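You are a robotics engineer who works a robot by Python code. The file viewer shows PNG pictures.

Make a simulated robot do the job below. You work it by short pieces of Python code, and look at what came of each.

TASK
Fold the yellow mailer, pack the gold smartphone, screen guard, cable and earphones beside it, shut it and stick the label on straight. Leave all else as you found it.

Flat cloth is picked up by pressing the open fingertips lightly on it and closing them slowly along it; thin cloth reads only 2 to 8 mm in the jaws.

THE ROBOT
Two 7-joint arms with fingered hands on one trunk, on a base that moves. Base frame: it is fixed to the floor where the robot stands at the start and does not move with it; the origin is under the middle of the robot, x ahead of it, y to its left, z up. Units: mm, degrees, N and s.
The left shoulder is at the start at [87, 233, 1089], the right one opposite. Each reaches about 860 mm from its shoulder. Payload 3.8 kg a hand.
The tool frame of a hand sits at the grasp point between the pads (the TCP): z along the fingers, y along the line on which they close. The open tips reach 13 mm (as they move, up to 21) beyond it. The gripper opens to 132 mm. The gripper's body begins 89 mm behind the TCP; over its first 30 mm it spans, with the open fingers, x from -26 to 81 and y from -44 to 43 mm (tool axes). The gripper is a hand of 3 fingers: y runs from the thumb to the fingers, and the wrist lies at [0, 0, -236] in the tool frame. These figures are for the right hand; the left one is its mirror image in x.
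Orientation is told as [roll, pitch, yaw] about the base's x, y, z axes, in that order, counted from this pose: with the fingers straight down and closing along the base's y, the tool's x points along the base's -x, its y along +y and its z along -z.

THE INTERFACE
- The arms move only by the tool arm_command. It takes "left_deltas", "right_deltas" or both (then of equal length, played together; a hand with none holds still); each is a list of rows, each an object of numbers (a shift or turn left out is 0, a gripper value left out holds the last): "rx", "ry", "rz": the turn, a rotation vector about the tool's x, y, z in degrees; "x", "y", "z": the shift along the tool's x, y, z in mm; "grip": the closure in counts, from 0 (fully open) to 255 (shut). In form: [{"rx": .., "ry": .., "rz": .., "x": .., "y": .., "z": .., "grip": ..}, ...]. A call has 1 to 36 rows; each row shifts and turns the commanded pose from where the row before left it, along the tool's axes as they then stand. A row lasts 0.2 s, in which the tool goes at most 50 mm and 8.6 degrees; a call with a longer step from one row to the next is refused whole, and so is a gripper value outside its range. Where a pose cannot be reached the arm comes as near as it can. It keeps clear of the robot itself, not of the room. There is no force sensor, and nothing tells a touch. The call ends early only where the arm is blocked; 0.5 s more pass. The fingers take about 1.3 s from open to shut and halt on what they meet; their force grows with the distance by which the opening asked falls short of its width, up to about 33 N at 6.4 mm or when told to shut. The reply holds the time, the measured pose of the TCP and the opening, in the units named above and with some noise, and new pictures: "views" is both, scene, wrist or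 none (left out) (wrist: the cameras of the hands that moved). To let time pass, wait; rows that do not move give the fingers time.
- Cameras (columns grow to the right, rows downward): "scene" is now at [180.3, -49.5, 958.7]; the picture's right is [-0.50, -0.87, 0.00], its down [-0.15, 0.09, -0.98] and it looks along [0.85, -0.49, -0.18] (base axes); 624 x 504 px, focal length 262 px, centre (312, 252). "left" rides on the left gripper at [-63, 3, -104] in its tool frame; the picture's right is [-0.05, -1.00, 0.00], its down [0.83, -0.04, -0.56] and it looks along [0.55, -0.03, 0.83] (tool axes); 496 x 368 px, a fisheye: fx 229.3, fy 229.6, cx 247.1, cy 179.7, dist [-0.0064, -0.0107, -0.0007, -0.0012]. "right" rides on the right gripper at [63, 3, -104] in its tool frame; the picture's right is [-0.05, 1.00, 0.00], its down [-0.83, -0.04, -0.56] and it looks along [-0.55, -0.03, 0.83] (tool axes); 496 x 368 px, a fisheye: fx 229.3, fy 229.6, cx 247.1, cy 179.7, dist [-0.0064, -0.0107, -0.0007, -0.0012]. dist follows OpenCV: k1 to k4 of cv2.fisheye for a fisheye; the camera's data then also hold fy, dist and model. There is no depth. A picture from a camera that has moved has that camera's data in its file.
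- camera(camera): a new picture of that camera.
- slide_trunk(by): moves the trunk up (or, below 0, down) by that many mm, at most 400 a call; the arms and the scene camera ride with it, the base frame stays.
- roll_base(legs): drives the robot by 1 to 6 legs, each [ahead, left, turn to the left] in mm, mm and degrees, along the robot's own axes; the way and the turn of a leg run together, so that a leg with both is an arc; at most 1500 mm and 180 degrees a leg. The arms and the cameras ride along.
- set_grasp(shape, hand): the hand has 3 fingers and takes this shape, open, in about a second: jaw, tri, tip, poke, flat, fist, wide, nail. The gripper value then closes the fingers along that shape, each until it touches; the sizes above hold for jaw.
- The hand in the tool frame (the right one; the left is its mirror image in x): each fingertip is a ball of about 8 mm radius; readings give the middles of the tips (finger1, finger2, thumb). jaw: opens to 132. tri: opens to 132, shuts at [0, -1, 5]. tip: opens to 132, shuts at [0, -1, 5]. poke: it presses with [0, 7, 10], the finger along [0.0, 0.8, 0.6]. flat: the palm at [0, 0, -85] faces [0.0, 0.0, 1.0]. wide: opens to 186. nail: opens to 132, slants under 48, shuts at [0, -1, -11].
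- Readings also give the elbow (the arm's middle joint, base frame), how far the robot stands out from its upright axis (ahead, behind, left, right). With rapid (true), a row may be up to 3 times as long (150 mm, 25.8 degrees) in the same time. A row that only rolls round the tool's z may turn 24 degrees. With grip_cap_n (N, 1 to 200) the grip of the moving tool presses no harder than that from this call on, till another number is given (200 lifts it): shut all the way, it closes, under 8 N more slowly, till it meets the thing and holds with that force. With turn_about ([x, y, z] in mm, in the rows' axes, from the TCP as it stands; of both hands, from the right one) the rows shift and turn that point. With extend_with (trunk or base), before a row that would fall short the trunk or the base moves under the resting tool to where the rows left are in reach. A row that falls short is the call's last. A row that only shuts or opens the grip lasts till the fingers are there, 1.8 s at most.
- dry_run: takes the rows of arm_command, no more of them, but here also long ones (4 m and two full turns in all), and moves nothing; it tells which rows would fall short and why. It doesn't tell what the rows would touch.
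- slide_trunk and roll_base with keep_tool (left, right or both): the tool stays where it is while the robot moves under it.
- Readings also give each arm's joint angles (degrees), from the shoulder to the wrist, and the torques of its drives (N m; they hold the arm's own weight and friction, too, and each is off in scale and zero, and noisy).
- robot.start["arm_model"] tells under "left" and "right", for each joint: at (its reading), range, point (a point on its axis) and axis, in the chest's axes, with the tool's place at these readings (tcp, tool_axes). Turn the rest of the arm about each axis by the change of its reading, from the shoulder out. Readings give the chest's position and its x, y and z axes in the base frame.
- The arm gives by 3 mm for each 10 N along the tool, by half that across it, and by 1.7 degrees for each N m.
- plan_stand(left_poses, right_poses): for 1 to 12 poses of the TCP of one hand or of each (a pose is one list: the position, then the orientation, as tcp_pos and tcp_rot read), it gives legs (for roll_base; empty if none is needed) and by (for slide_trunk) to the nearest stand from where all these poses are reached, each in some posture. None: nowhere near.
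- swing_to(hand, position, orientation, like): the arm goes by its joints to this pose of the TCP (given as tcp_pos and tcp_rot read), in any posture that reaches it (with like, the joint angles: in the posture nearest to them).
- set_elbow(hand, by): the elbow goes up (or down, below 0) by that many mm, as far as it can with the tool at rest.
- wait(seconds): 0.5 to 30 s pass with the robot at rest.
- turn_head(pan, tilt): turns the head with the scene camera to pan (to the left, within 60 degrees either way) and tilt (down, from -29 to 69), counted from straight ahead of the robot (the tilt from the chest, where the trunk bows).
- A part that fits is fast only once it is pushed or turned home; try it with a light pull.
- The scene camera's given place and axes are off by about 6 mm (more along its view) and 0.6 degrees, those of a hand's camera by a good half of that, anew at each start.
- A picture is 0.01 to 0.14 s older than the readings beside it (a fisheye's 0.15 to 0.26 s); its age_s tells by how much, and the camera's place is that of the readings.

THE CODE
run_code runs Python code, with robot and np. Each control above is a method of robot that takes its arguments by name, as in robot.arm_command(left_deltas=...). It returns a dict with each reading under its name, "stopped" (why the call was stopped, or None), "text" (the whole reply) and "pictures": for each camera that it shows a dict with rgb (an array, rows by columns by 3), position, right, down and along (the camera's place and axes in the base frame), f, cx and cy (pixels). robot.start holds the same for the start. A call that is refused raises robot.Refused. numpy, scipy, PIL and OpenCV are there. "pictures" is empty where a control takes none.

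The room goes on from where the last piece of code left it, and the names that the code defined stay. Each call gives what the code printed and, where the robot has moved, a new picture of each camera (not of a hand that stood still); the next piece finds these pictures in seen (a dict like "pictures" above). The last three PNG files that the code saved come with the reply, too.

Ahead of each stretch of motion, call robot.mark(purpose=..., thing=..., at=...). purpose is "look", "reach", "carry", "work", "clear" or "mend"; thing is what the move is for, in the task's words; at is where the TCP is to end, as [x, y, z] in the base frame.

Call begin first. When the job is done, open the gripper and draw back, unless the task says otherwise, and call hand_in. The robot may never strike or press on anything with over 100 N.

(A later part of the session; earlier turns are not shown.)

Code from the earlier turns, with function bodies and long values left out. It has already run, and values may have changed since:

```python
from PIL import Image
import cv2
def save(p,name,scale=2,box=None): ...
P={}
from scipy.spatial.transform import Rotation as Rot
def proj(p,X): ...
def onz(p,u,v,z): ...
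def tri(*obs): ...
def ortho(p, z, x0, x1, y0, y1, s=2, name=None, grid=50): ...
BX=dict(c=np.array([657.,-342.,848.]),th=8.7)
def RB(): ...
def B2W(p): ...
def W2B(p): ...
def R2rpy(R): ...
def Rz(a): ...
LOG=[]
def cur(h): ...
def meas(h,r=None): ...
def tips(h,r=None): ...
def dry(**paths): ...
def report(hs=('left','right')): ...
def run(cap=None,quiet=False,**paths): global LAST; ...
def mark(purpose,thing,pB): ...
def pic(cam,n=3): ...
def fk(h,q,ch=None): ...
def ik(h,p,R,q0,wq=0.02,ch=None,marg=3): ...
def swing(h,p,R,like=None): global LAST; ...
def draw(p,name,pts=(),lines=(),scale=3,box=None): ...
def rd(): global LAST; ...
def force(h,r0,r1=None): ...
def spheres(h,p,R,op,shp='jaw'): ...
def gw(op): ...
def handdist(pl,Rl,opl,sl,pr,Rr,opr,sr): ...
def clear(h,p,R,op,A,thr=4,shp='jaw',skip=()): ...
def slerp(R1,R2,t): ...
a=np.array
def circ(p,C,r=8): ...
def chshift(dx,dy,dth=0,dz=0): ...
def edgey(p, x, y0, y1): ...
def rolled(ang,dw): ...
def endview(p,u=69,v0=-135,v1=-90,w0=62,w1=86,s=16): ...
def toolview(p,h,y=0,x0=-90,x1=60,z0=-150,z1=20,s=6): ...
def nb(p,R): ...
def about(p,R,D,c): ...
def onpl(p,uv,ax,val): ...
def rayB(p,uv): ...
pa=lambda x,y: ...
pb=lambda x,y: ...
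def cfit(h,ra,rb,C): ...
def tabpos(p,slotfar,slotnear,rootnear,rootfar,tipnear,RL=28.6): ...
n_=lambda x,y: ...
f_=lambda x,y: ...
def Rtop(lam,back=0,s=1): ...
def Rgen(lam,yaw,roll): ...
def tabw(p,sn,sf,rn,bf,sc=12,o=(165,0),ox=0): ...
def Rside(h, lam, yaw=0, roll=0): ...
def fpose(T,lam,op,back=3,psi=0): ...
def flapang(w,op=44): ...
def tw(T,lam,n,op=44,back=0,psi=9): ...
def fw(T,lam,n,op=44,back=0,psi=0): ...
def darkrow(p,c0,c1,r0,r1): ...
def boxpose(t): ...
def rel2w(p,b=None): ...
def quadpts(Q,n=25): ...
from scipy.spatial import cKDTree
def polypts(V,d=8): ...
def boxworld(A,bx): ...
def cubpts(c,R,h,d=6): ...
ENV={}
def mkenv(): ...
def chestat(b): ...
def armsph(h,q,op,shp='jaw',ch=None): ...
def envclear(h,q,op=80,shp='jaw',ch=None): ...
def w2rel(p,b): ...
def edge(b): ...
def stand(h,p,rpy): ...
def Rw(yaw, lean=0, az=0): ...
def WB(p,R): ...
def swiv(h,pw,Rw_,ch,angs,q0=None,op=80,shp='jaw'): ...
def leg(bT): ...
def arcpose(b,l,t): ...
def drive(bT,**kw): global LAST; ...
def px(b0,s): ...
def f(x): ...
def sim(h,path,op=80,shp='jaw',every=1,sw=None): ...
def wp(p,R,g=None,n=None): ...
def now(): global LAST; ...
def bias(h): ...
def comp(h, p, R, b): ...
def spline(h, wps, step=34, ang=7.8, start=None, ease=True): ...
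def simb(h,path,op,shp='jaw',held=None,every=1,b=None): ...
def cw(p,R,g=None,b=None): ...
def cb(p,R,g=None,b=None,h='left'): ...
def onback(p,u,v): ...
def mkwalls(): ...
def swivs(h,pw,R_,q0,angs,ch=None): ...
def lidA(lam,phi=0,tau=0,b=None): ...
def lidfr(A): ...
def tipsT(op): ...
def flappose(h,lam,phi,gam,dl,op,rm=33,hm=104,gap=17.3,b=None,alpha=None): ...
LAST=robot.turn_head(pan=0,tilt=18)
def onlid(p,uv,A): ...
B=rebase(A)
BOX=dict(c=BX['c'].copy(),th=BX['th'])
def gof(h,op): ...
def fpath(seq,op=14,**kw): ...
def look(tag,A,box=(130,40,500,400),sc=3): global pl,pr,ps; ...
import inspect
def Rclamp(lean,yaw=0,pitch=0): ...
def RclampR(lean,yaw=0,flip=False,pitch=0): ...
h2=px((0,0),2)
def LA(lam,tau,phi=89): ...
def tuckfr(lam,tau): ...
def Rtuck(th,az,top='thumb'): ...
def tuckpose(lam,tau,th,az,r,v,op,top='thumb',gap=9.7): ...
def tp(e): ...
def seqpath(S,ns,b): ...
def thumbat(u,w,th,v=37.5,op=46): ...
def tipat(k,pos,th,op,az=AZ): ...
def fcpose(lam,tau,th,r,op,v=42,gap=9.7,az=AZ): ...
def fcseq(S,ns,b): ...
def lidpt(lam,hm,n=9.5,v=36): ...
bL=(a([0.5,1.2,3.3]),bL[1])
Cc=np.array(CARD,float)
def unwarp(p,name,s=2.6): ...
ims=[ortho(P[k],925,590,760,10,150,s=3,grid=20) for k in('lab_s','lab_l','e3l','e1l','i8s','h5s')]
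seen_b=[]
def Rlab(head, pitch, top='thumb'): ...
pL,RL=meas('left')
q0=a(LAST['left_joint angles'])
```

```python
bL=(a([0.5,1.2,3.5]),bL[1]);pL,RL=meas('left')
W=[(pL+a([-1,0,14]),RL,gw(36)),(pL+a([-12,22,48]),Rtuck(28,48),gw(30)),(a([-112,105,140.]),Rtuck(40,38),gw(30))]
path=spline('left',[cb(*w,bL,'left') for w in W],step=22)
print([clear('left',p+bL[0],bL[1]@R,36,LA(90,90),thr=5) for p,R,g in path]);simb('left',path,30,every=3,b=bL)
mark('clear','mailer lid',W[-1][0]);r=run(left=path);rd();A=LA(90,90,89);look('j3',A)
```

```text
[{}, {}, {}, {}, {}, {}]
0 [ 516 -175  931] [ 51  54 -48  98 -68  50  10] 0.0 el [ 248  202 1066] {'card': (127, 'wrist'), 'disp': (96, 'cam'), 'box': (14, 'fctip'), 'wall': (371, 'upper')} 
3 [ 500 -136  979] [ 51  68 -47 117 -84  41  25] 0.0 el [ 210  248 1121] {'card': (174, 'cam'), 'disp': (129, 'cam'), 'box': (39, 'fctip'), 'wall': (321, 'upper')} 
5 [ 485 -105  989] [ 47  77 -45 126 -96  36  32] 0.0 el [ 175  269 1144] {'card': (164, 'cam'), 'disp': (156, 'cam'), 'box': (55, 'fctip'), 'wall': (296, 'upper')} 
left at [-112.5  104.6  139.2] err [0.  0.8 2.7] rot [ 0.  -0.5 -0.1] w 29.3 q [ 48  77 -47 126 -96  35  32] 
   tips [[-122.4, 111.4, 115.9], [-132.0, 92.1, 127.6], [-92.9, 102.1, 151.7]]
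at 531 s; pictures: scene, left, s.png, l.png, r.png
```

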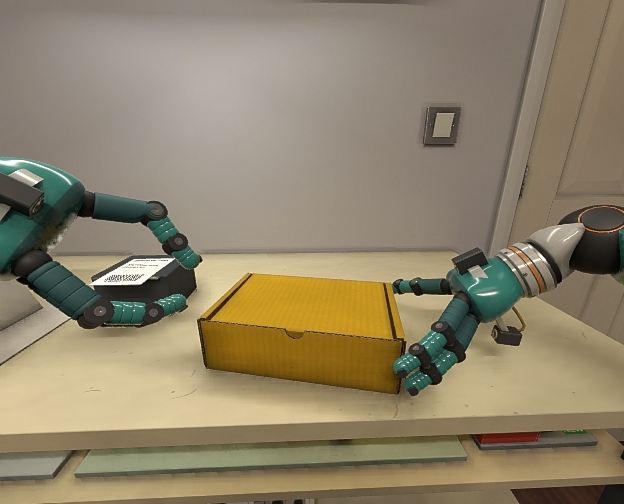

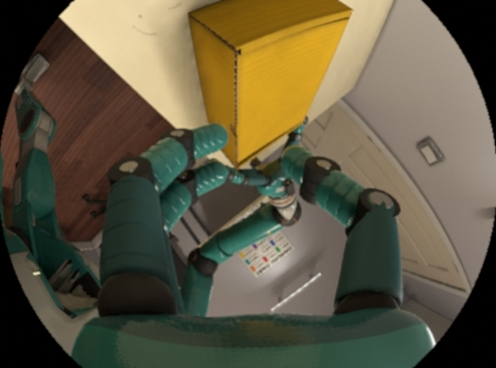

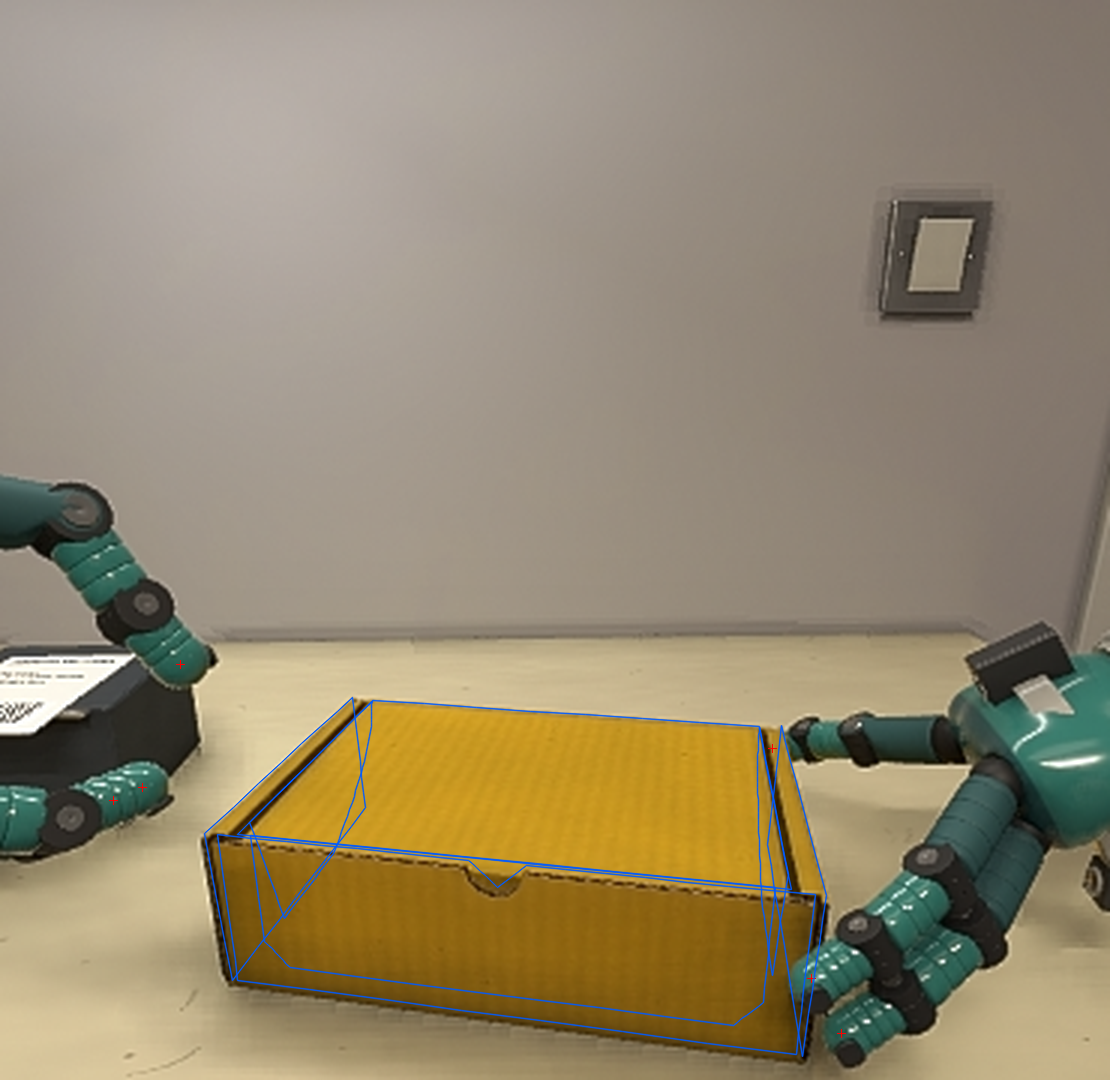

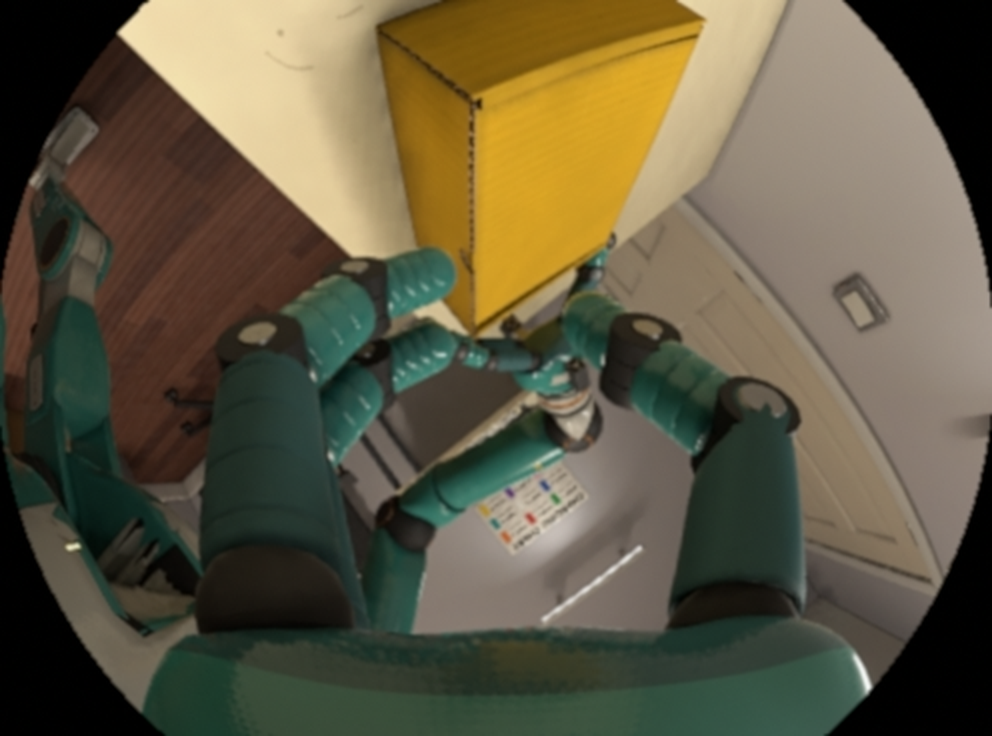

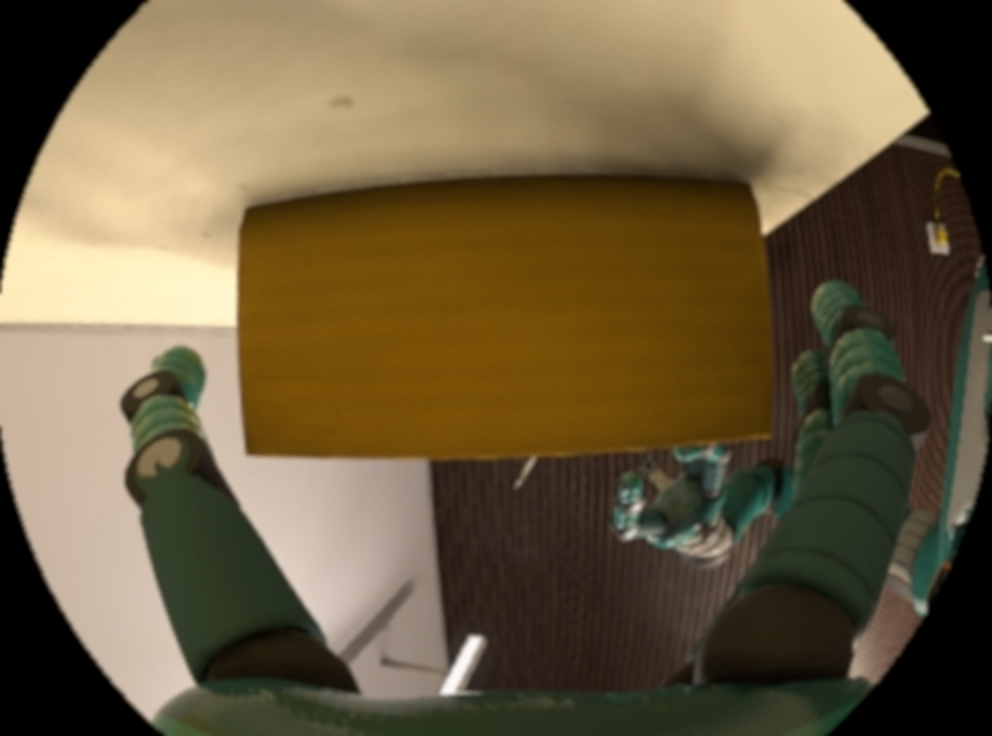

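```python
B.update(lid=90.5,b=89.5,f=89,dL=89,dR=89,tuck=90);BOX.update(x=0) if False else None
print(BOX);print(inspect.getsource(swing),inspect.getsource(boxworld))
ENV['box']=cKDTree(B2W(np.vstack([quadpts(a([[-73,-117,w_],[-73,117,w_],[73,117,w_],[73,-117,w_]],float),30) for w_ in(10,25,40,55,73)])))
LH=7.3;eL=Rz(LH)@a([1.,0,0]);LE=a([601.8,72.7,922.5])   # middle of the label's front edge
Rp=Rlab(LH,12);ppw=LE+12*eL+a([0,0,1.])-4.5*Rp[:,2];prew=ppw-55*Rp[:,2]+a([0,0,0])
q0=a(LAST['left_joint angles'])
swivs('left',prew,Rp,[15,35,-15,111,-5,-42,-133],[15,30,45,60])
swivs('left',ppw,Rp,[15,35,-15,111,-5,-42,-133],[15,30,45,60])
```

```text
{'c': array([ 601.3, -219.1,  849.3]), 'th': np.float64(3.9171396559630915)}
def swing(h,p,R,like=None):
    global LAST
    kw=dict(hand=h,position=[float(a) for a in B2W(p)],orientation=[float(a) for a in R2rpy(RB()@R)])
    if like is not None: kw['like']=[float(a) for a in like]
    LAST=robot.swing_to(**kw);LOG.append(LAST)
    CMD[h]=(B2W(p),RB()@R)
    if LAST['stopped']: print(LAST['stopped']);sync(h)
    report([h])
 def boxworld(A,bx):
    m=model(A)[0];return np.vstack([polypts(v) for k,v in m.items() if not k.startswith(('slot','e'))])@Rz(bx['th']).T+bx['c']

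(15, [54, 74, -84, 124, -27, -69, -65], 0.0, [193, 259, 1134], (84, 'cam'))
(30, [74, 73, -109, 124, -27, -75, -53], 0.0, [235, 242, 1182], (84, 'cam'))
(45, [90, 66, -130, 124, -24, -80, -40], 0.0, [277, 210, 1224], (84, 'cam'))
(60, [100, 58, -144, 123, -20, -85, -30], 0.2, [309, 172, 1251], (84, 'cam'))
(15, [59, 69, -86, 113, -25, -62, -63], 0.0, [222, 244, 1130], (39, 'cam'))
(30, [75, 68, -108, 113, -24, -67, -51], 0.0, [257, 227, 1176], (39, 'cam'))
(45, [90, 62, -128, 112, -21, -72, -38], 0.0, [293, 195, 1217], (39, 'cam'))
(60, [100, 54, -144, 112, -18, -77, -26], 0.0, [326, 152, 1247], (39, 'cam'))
at 531 s; pictures: none, as the robot has not moved
```

```python
for an in(0,-15,-30,-45):
    o=swiv('left',prew,Rp,None,[an],q0=[40,65,-55,124,-25,-60,-80])[0];q1=a(o[1],float);print(o)
    cs=[]
    for k in np.linspace(0,1,9):
        q=q0*(1-k)+q1*k;p_,R_,c,_=fk('left',q);ec=envclear('left',q,30);nm,X,r_=spheres('left',p_,R_,30)
        cs.append((B2W(p_).round().astype(int).tolist(),ec['card'][0],ec['box'][0],ec['disp'][0],int((X[:,2]-r_).min())))
    for c in cs: print('    ',c)
```

```text
(0, [32, 69, -56, 124, -26, -61, -81], 0.0, [145, 259, 1070], (84, 'cam'))
     ([485, -107, 989], 165, 58, 155, 108)
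     ([483, -135, 1010], 182, 69, 153, 123)
     ([492, -146, 1033], 190, 81, 152, 138)
     ([509, -140, 1051], 185, 86, 146, 146)
     ([531, -118, 1058], 168, 81, 137, 148)
     ([553, -82, 1050], 142, 72, 127, 137)
     ([568, -36, 1025], 113, 67, 90, 114)
     ([571, 14, 986], 91, 86, 40, 79)
     ([556, 65, 937], 85, 126, 38, 39)
(-15, [19, 60, -38, 123, -24, -55, -96], 0.0, [108, 240, 1013], (84, 'cam'))
     ([485, -107, 989], 165, 58, 155, 108)
     ([484, -138, 1013], 184, 70, 154, 125)
     ([492, -150, 1040], 193, 86, 154, 142)
     ([510, -143, 1062], 189, 94, 150, 154)
     ([533, -118, 1071], 170, 89, 141, 154)
     ([556, -79, 1064], 142, 82, 132, 136)
     ([571, -31, 1038], 112, 76, 92, 118)
     ([573, 20, 993], 90, 92, 42, 85)
     ([557, 68, 936], 83, 127, 38, 37)
(-30, [11, 49, -25, 123, -21, -50, -112], 0.0, [80, 205, 962], (84, 'cam'))
     ([485, -107, 989], 165, 58, 155, 108)
     ([482, -144, 1017], 190, 73, 155, 128)
     ([490, -160, 1049], 196, 92, 159, 149)
     ([508, -153, 1076], 193, 103, 158, 165)
     ([532, -126, 1089], 179, 102, 150, 154)
     ([555, -83, 1083], 149, 95, 140, 136)
     ([571, -32, 1054], 118, 86, 101, 119)
     ([573, 21, 1004], 94, 95, 50, 93)
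     ([555, 67, 938], 84, 127, 39, 39)
(-45, [6, 37, -15, 122, -15, -46, -129], 0.0, [61, 158, 919], (84, 'cam'))
     ([485, -107, 989], 165, 58, 155, 108)
     ([481, -152, 1021], 196, 77, 158, 132)
     ([489, -171, 1059], 198, 100, 165, 156)
     ([508, -163, 1091], 196, 112, 167, 173)
     ([534, -131, 1107], 187, 116, 158, 154)
     ([559, -83, 1098], 153, 108, 145, 136)
     ([576, -26, 1063], 117, 94, 101, 117)
     ([575, 28, 1003], 92, 100, 47, 92)
     ([553, 71, 926], 80, 128, 35, 29)
at 531 s; pictures: none, as the robot has not moved
```

```python
robot.mark(purpose='reach',thing='label',at=[float(x) for x in ppw])
swing('left',*WB(prew,Rp),like=[19,60,-38,123,-24,-55,-96]);rd()
ps=pic('scene',6);pl=pic('left',4);P['k0s'],P['k0l']=ps,pl
eT=Rz(LH)@a([0,1.,0]);LC=[LE+38*eT,LE-38*eT,LE-38*eT+113*eL+a([0,0,2.5]),LE+38*eT+113*eL+a([0,0,2.5])]
LN=[W2B(a(LC+[LC[0]]))]
draw(pl,'l.png',list(tips('left')),LN,3,(80,40,420,300));draw(ps,'s.png',list(tips('left')),LN,6,(0,200,200,340))
```

```text
left at [-54.5 281.2  97.3] err [ 1.2 -0.6 10.7] rot [ 0. -1.  0.] w 29.4 q [ 20  60 -38 124 -24 -56 -96] 
   tips [[-56.6, 293.3, 74.1], [-51.5, 269.4, 74.4], [-46.6, 282.8, 119.2]]
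at 535 s; pictures: scene, left, l.png, s.png
```

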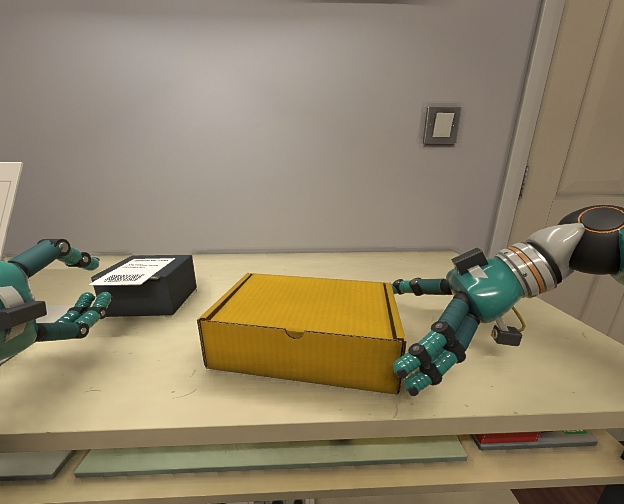

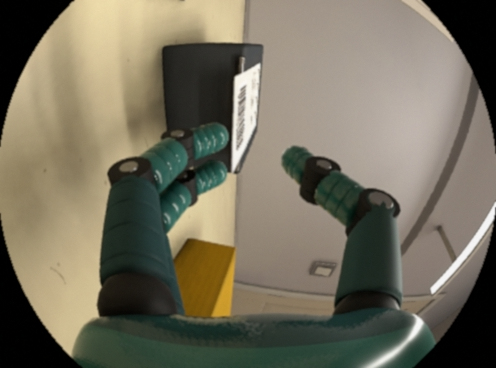

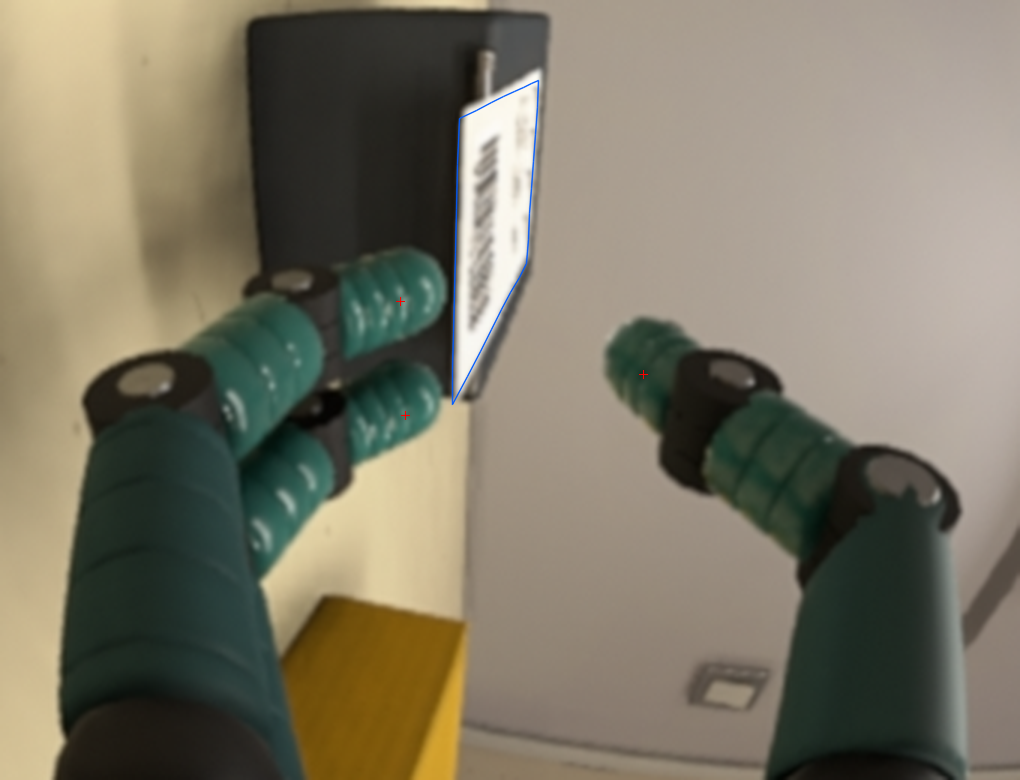

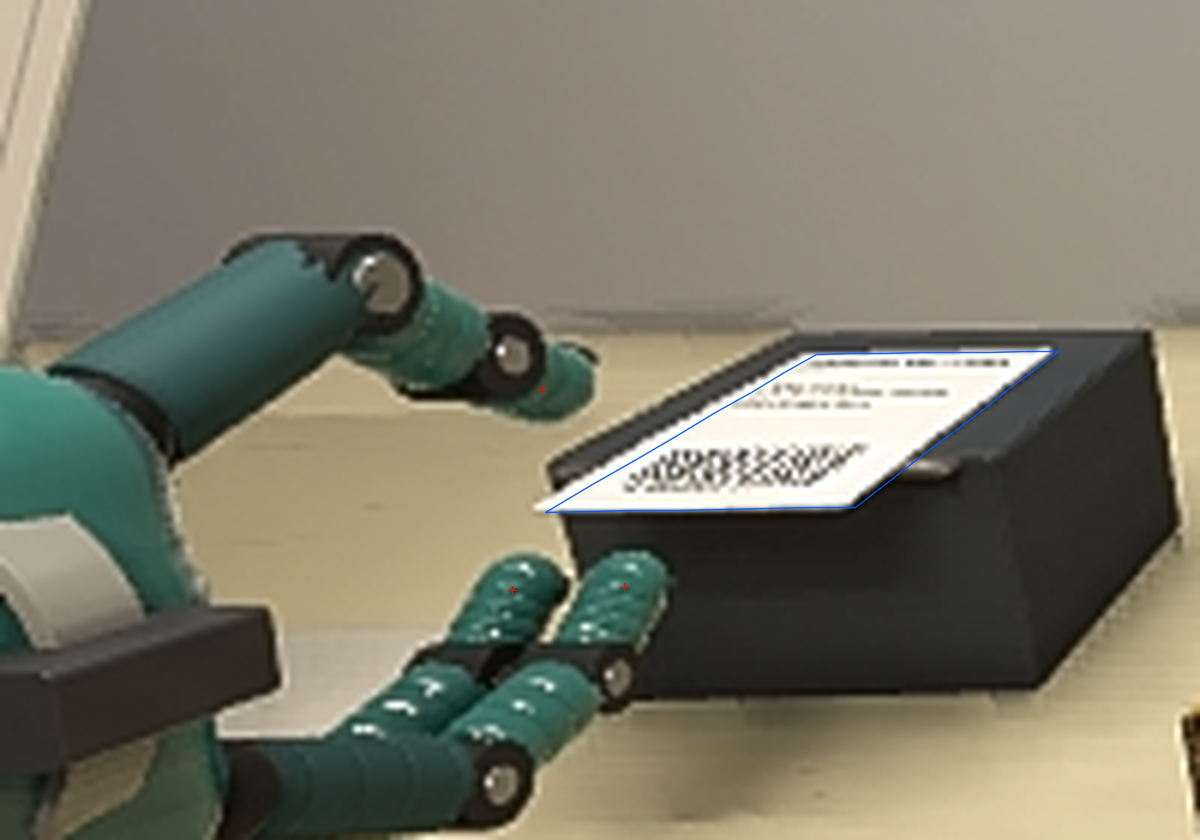

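```python
l_=px((80,40),3);s_=px((0,200),6)
X=[]
for (a1,b1),(a2,b2) in (((461,108),(533,510)),((453,399),(850,508)),((527,262),(1053,349)),((541,69),(815,353))):
    x,e=tri((pl,*l_(a1,b1)),(ps,*s_(a2,b2)));X.append(x);print(x.round(1),e)
print(a(LC).round(1));print(B2W(tips('left')).round(1),B2W(meas('left')[0]), R2rpy(RB()@meas('left')[1]),R2rpy(Rp))
# heading from the stored top views: edges by line fit
def edgefit(p,z=925):
    im=ortho(p,z,590,730,20,140,s=4,grid=0).astype(float).mean(2);out=[]
    for x0,y0,d in((0,38,1),(0,-38,1)):
        pts=[]
        for t in np.arange(42,105,2.):
            c=LE+t*eL+y0*eT;r_=int(round((730-c[0])*4));cc=int(round((140-c[1])*4));seg=im[r_,max(cc-32,0):cc+32]
            g=np.abs(np.convolve(seg,[1,1,1,0,-1,-1,-1],'valid'));k=g.argmax();w=g[max(k-3,0):k+4];kk=(w*np.arange(max(k-3,0),max(k-3,0)+len(w))).sum()/w.sum()
            pts.append((730-r_/4,140-(max(cc-32,0)+3+kk)/4))
        pts=a(pts);out.append(np.degrees(np.arctan(np.polyfit(pts[:,0],pts[:,1],1)[0])))
    return np.round(out,2)
for k in('lab_s','e3l','e1l','k0s'): print(k,edgefit(P[k]))
```

```text
[596.3 112.8 923.1] [0.1, 0.1]
[606.8  36.5 922.4] [0.3, 0.3]
[717.7  50.4 925.7] [0.2, 0.2]
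[713.9 129.2 924.3] [0.8, 0.8]
[[597.  110.4 922.5]
 [606.6  35.  922.5]
 [718.7  49.4 925. ]
 [709.1 124.8 925. ]]
[[556.   78.5 923.6]
 [559.2  54.2 923.9]
 [565.2  67.2 968.7]] [557.1  66.2 946.8] [-79.    0.2  97.3] [-78.   -0.   97.3]
lab_s [8.  7.6]
e3l [7.9 7.4]
e1l [7.3 7.3]
k0s [7.3 7.9]
at 535 s; pictures: none, as the robot has not moved
```

```python
LH=7.5;eL=Rz(LH)@a([1.,0,0]);eT=Rz(LH)@a([0,1.,0]);LE=a([601.6,73.9,922.9])
Rp=Rlab(LH,7);ppw=LE+12*eL+a([0,0,.7])-4.5*Rp[:,2];bL=bias('left')
W=[cw(ppw-26*Rp[:,2],Rp,gw(26),bL),cw(ppw,Rp,gw(26),bL)]
path=spline('left',W,step=15);simb('left',path,26,b=bL);d=dry(left=path)
r=run(left=path);print(B2W(meas('left')[0])-ppw,B2W(tips('left')).round(1),R2rpy(RB()@meas('left')[1]))
ps=pic('scene',4);pl=pic('left',3);P['k1s_'],P['k1l_']=ps,pl
LC=[LE+38*eT,LE-38*eT,LE-38*eT+113*eL+a([0,0,2.3]),LE+38*eT+113*eL+a([0,0,2.3])];LN=[W2B(a(LC+[LC[0]]))]
draw(pl,'l.png',list(tips('left')),LN,3,(80,0,420,260));draw(ps,'s.png',list(tips('left')),LN,6,(0,200,200,340))
```

```text
0 [562  67 941] [ 19  59 -38 122 -27 -54 -94] 0.0 el [ 112  238 1012] {'card': (80, 'cam'), 'disp': (30, 'fctip'), 'box': (124, 'block'), 'wall': (318, 'upper')} 
1 [574  70 931] [ 19  57 -38 118 -31 -52 -92] 0.0 el [ 114  230 1001] {'card': (65, 'cam'), 'disp': (20, 'fbtip'), 'box': (118, 'block'), 'wall': (326, 'upper')} 
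2 [587  72 927] [ 20  55 -38 114 -34 -50 -91] 0.0 el [120 224 994] {'card': (53, 'cam'), 'disp': (12, 'fbtip'), 'box': (114, 'block'), 'wall': (334, 'upper')} 
3 [601  74 924] [ 22  54 -39 111 -33 -48 -91] 0.0 el [130 220 993] {'card': (41, 'cam'), 'disp': (9, 'thtip'), 'box': (112, 'block'), 'wall': (339, 'upper')} 
4 [609  75 924] [ 23  53 -39 110 -33 -48 -91] 0.0 el [136 218 992] {'card': (36, 'cam'), 'disp': (9, 'thtip'), 'box': (111, 'block'), 'wall': (342, 'upper')} 
every row is in reach
left fingertips at the last pose, as now bent (base frame): [[610.0, 88.0, 901.0], [613.0, 64.0, 901.0], [616.0, 76.0, 948.0]]
left at [ -4.7 295.4  75.7] err [-0.1  0.7 11.8] rot [ 0.2 -1.6 -0.3] w 27.3 q [ 23  53 -39 110 -34 -47 -91] 
   tips [[-4.9, 308.8, 53.6], [0.6, 284.5, 54.6], [1.8, 297.3, 97.5]]
[-1.2  1.3  0.9] [[608.8  89.6 902.9]
 [612.3  64.9 903.9]
 [614.5  77.6 946.8]] [-83.6  -0.1  97.2]
at 538 s; pictures: scene, left, l.png, s.png
```

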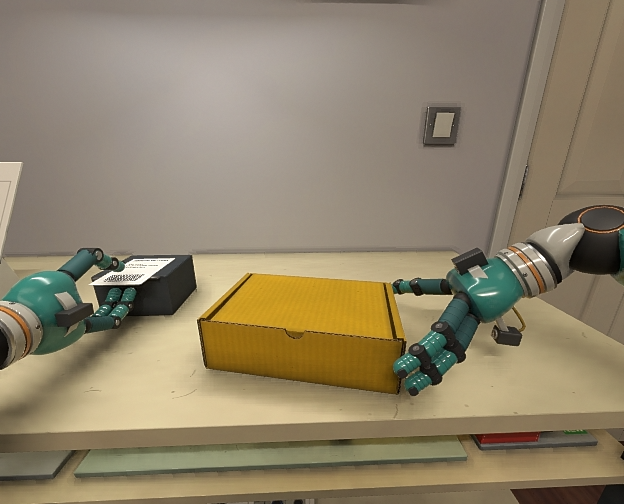

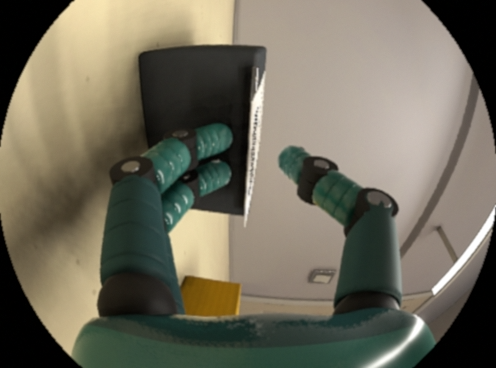

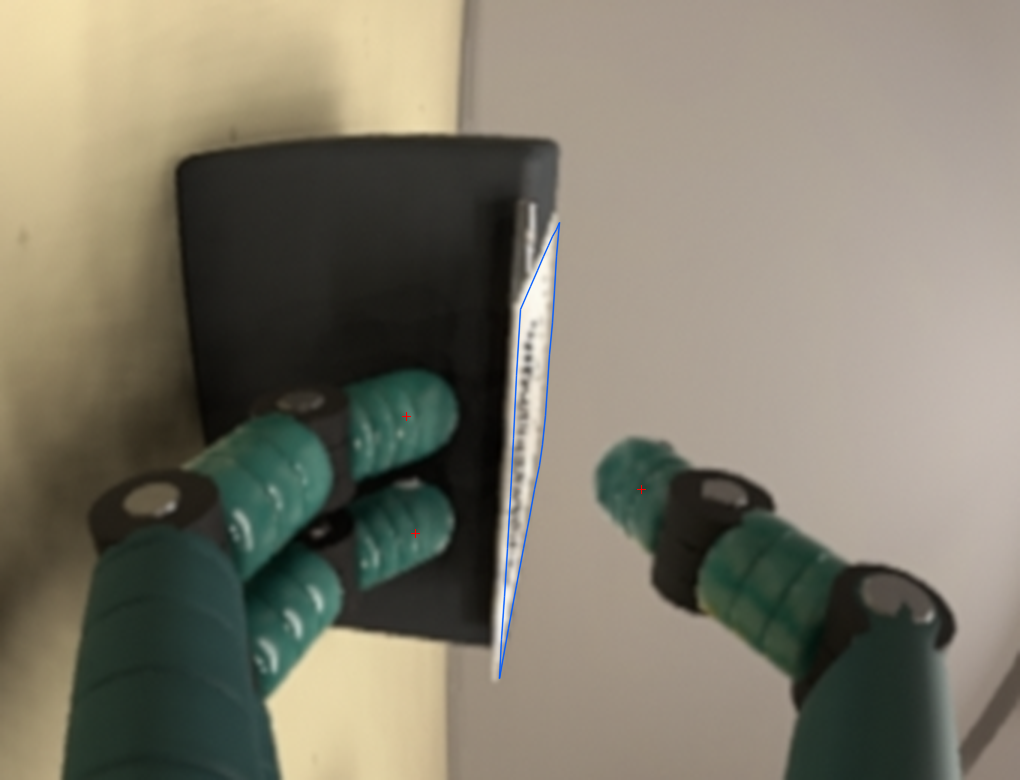

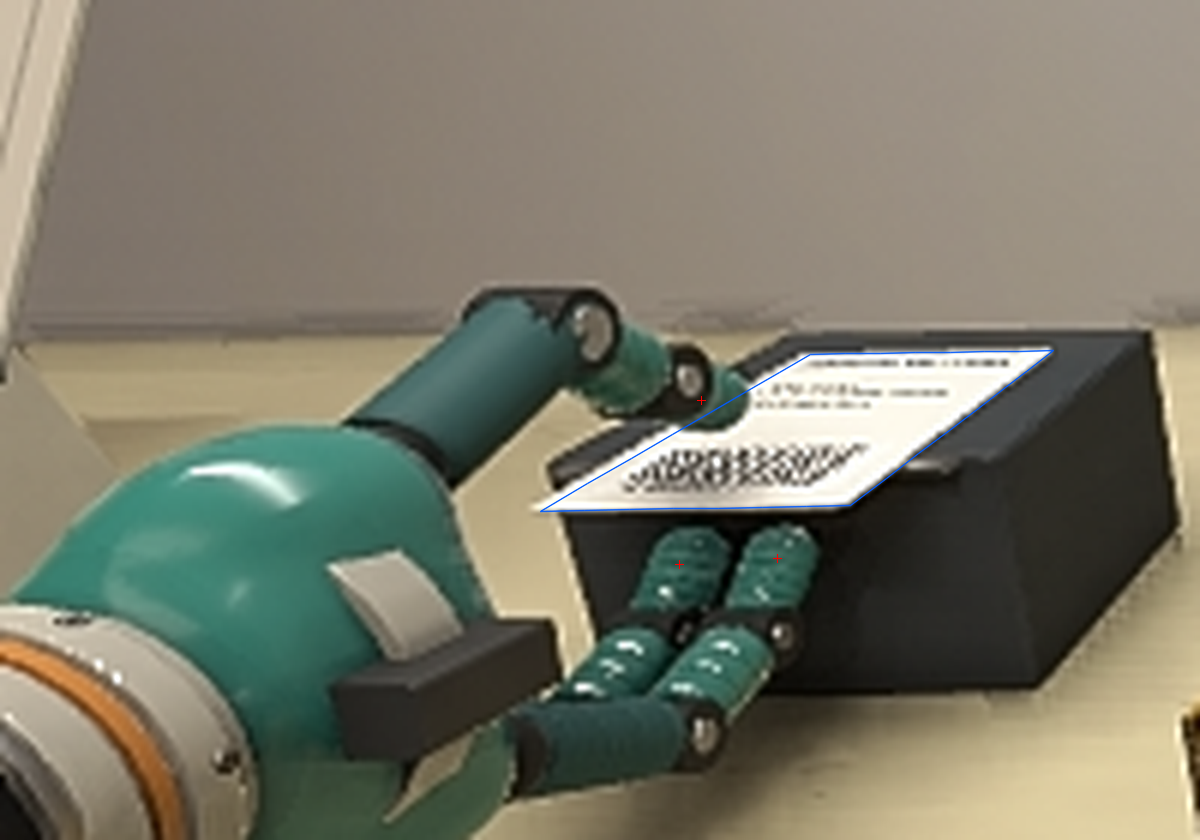

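```python
p,R=cur('left');p2=p+RB().T@(2.0*eL-1.0*eT+a([0,0,-.8]))
r=run(left=[(p2,R,gw(12)),(p2,R,255),(p2,R,255)],cap=10,quiet=True);rd();report(['left']);print(B2W(meas('left')[0])-ppw,B2W(tips('left')).round(1),R2rpy(RB()@meas('left')[1]))
ps=pic('scene',4);pl=pic('left',3);P['k2s_'],P['k2l_']=ps,pl;RG=LAST;GP=(B2W(meas('left')[0]),RB()@meas('left')[1])
draw(pl,'l.png',list(tips('left')),LN,3,(80,0,420,260));draw(ps,'s.png',list(tips('left')),LN,6,(0,200,200,340))
```

```text
left at [ -1.7 295.1  74.6] err [ 0.8  1.  11.5] rot [ 0.2 -1.6 -0.3] w 0.0 q [ 24  53 -39 109 -34 -47 -91] 
   tips [[-1.3, 307.4, 68.4], [3.9, 283.7, 68.1], [0.9, 296.4, 82.6]]
[ 1.8  0.8 -0.2] [[612.3  87.9 917.7]
 [615.5  63.9 917.4]
 [613.6  76.7 931.9]] [-83.6  -0.1  97.2]
at 540 s; pictures: scene, left, l.png, s.png
```

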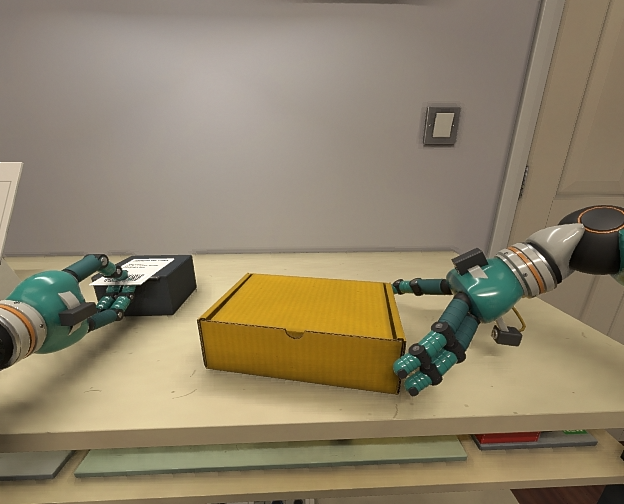

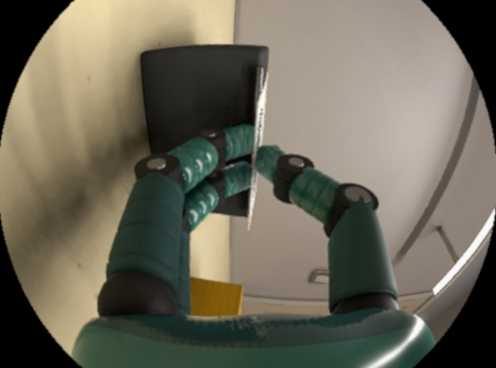

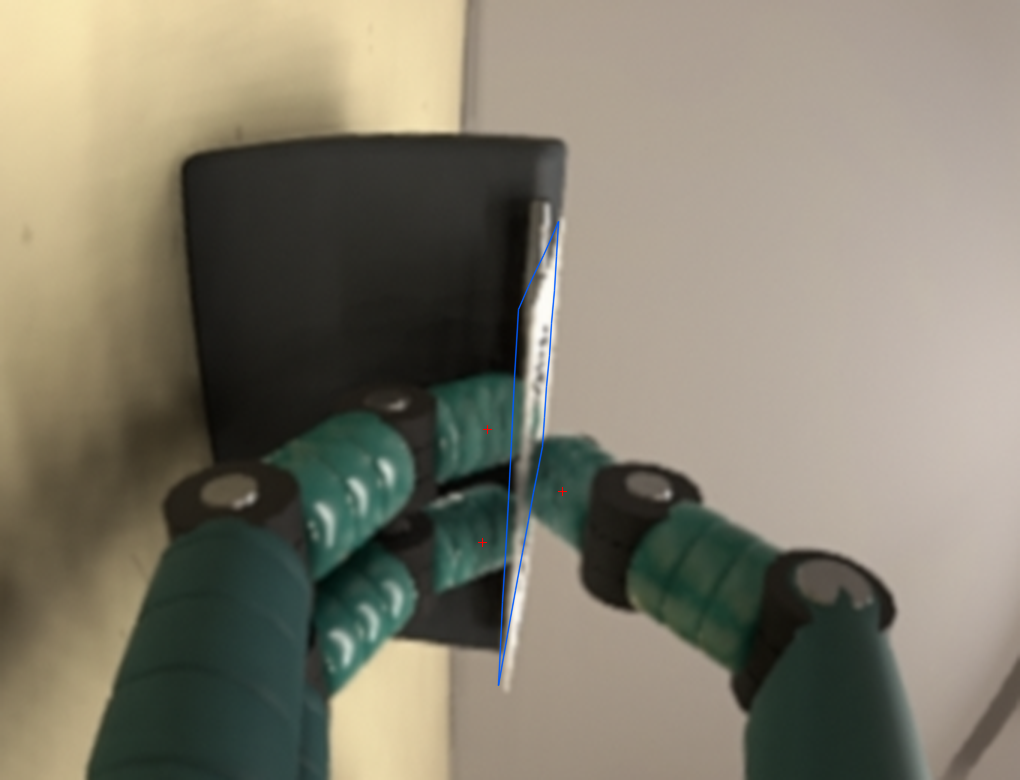

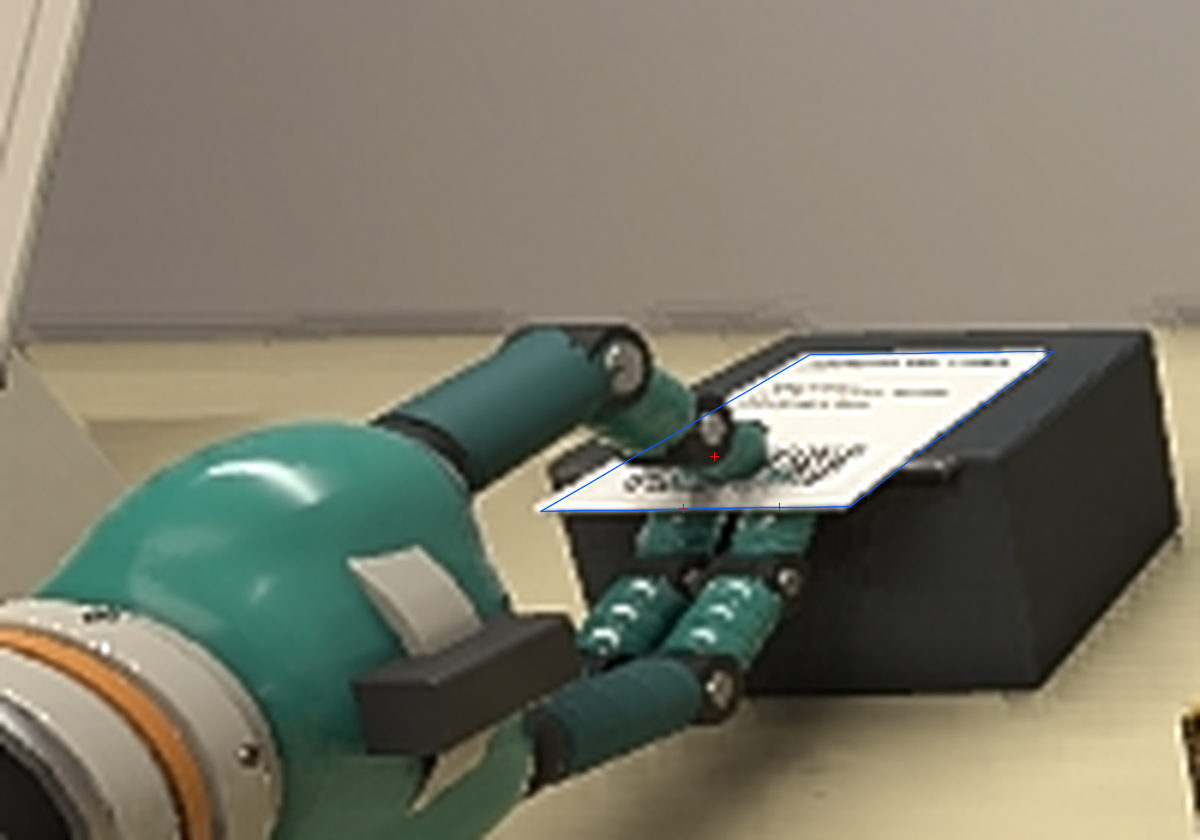

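```python
p,R=cur('left');D=lambda f,u_:p+RB().T@(f*eL+a([0,0,u_]))
robot.mark(purpose='work',thing='label (peel it off the dispenser)',at=[float(x) for x in ppw-12*eL+a([0,0,24])])
r=run(left=[(D(-1,3),R,255),(D(-3,8),R,255),(D(-7,16),R,255),(D(-12,24),R,255)],quiet=True);rd();report(['left']);print(force('left',RG).round(1))
ps=pic('scene',4);pl=pic('left',3);P['k3s_'],P['k3l_']=ps,pl
draw(pl,'l.png',list(tips('left')),LN,3,(80,0,420,260));draw(ps,'s.png',list(tips('left')),LN,6,(0,200,200,340))
```

```text
left at [-13.5 292.6  99.3] err [ 0.7  0.9 12.2] rot [ 0.2 -1.5 -0.1] w 0.0 q [ 23  56 -38 115 -30 -50 -93] 
   tips [[-12.2, 304.9, 90.7], [-7.2, 281.7, 91.0], [-10.4, 292.5, 102.8]]
[ 1.3  0.3 -2.3]
at 542 s; pictures: scene, left, l.png, s.png
```

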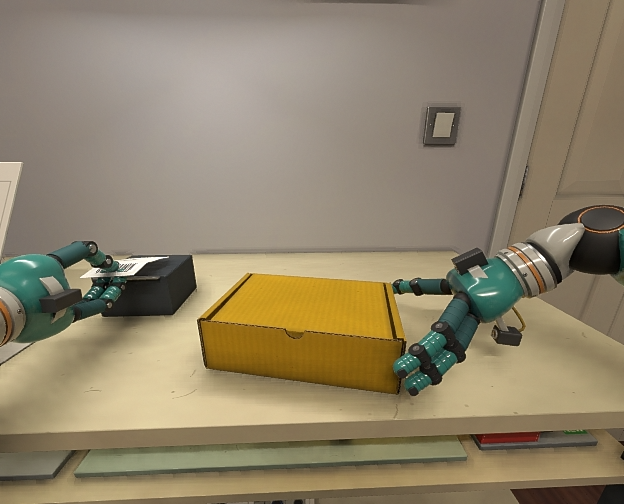

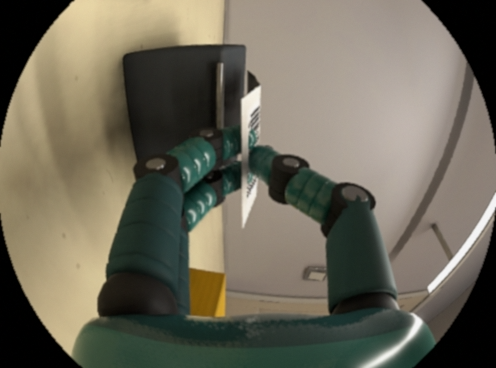

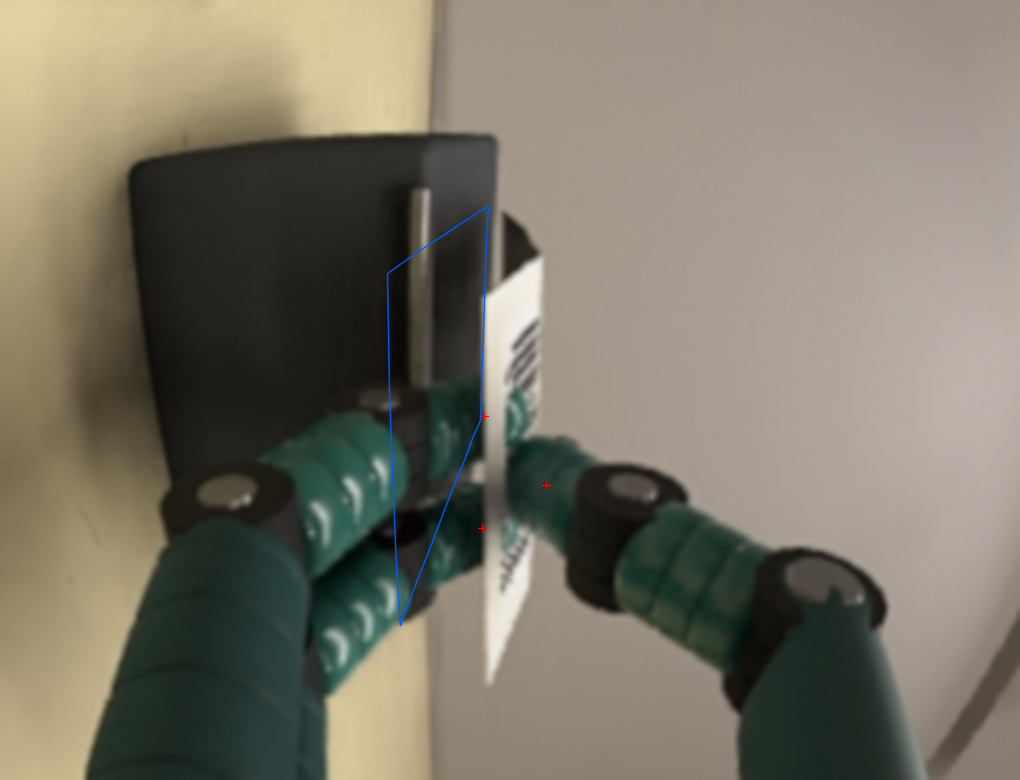

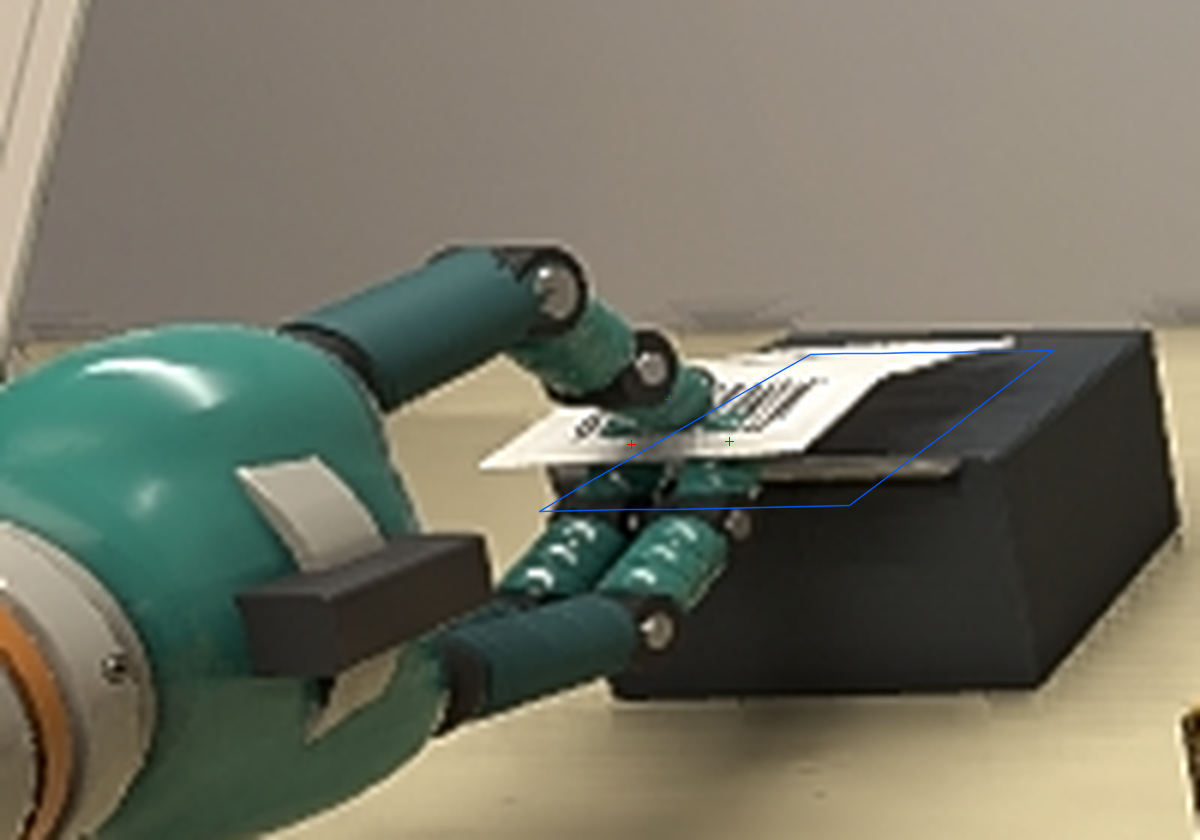

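```python
for uv in((215,245),(160,235),(172,268),(262,212)): print('chair',onz(P['i1l'],*h2(*uv),50).round())
bT=[-18,-374,5.3];ch=chestat(bT);print('edge',edge(bT))
def Rlb(pitch,yaw=0): return Rlab(yaw,pitch)
q=a(LAST['left_joint angles'])
for pt,pB in((10,(-60,130,150)),(20,(-45,-20,150)),(22,(-38,-20,115)),(38,(-47,-20,95))):
    q,e=ik('left',a(pB,float),Rlb(pt),q,ch=ch);c=fk('left',q,ch)[2];print(pt,q.round().astype(int),round(e,1),'el',c[3].round(),'sh',c[1].round(),envclear('left',q,0,ch=ch))
# right hand: pressing poses
q0=a(LAST['right_joint angles']);pR,RR=meas('right')
for lean,yaw in((35,0),(30,20),(20,0),(35,-20)):
  for roll in(0,-90,90):
    R=RclampR(lean,yaw,True)@Rz(roll);p=a([25,-20,86.]);q=q0
    for k in np.linspace(0,1,8)[1:]: q,e=ik('right',pR*(1-k)+p*k+a([0,-40,60])*np.sin(np.pi*k),slerp(RR,R,k),q,ch=ch)
    print(lean,yaw,roll,q.round().astype(int),round(e,1),'cam',(p+R@[63,3,-104]).round(),handdist([-47,-20,95],Rlb(38),0,'jaw',p,R,0,'jaw'))
```

```text
chair [ -308. -1710.    50.]
chair [ -359. -1378.    50.]
chair [ -517. -1625.    50.]
chair [  -45. -1727.    50.]
edge 495.9126664078473
10 [  34   63  -42  118  -12  -45 -100] 0.0 el [-526.  317.  206.] sh [-619.   35.  335.] {'card': (198, 'cam'), 'disp': (129, 'fctip'), 'box': (46, 'fbL1'), 'wall': (413, 'upper')}
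20 [  51   43  -52  119   -1  -72 -111] 0.0 el [-416.  234.  180.] sh [-614.   34.  339.] {'card': (306, 'upper'), 'disp': (257, 'cam'), 'box': (49, 'fbL1'), 'wall': (452, 'thtip')}
22 [  50   41  -53  114   -2  -68 -111] 0.0 el [-419.  229.  169.] sh [-614.   34.  338.] {'card': (307, 'upper'), 'disp': (241, 'cam'), 'box': (15, 'fbL1'), 'wall': (445, 'thtip')}
38 [  55   41  -51  112   19  -76 -118] 0.0 el [-397.  225.  192.] sh [-613.   34.  340.] {'card': (301, 'upper'), 'disp': (241, 'cam'), 'box': (4, 'fbL1'), 'wall': (452, 'thtip')}
35 0 0 [ 90   5 -39  13 -96  70  26] 0.2 cam [  22. -131.  135.] (16, 'thL1', 'fbL2')
35 0 -90 [ 90   5 -40  13 -95  70 -64] 0.3 cam [ 88. -82. 169.] (40, 'thtip', 'fbL0')
35 0 90 [ 89   5 -36  13 -99  70 116] 0.2 cam [-38. -77. 173.] (35, 'thtip', 'fcL0')
30 20 0 [  82   12  -45   43 -111   68   68] 0.0 cam [ -14. -119.  145.] (8, 'thL0', 'fcL2')
30 20 -90 [  83   13  -49   43 -107   67  -21] 0.0 cam [ 66. -93. 175.] (31, 'thtip', 'fbL1')
30 20 90 [  79    9  -35   43 -121   72  156] 0.0 cam [-51. -45. 178.] (12, 'thL2', 'cam')
20 0 0 [ 95   2 -58  11 -91  72  34] 14.5 cam [  22. -115.  162.] (14, 'thL1', 'fbL2')
20 0 -90 [ 96   2 -63  11 -86  71 -56] 14.5 cam [ 88. -58. 183.] (39, 'thtip', 'fbL0')
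20 0 90 [ 95   1 -54  11 -95  72 124] 14.5 cam [-38. -53. 185.] (28, 'thL2', 'cam')
35 -20 0 [ 92   6 -63  11 -68  72   7] 27.0 cam [  60. -126.  135.] (26, 'thL0', 'fbL1')
35 -20 -90 [ 92   6 -66  11 -64  71 -84] 27.0 cam [105. -57. 169.] (42, 'thtip', 'fbtip')
35 -20 90 [ 92   6 -60  11 -71  72  97] 26.9 cam [-15. -95. 173.] (33, 'thtip', 'fcL0')
at 542 s; pictures: none, as the robot has not moved
```

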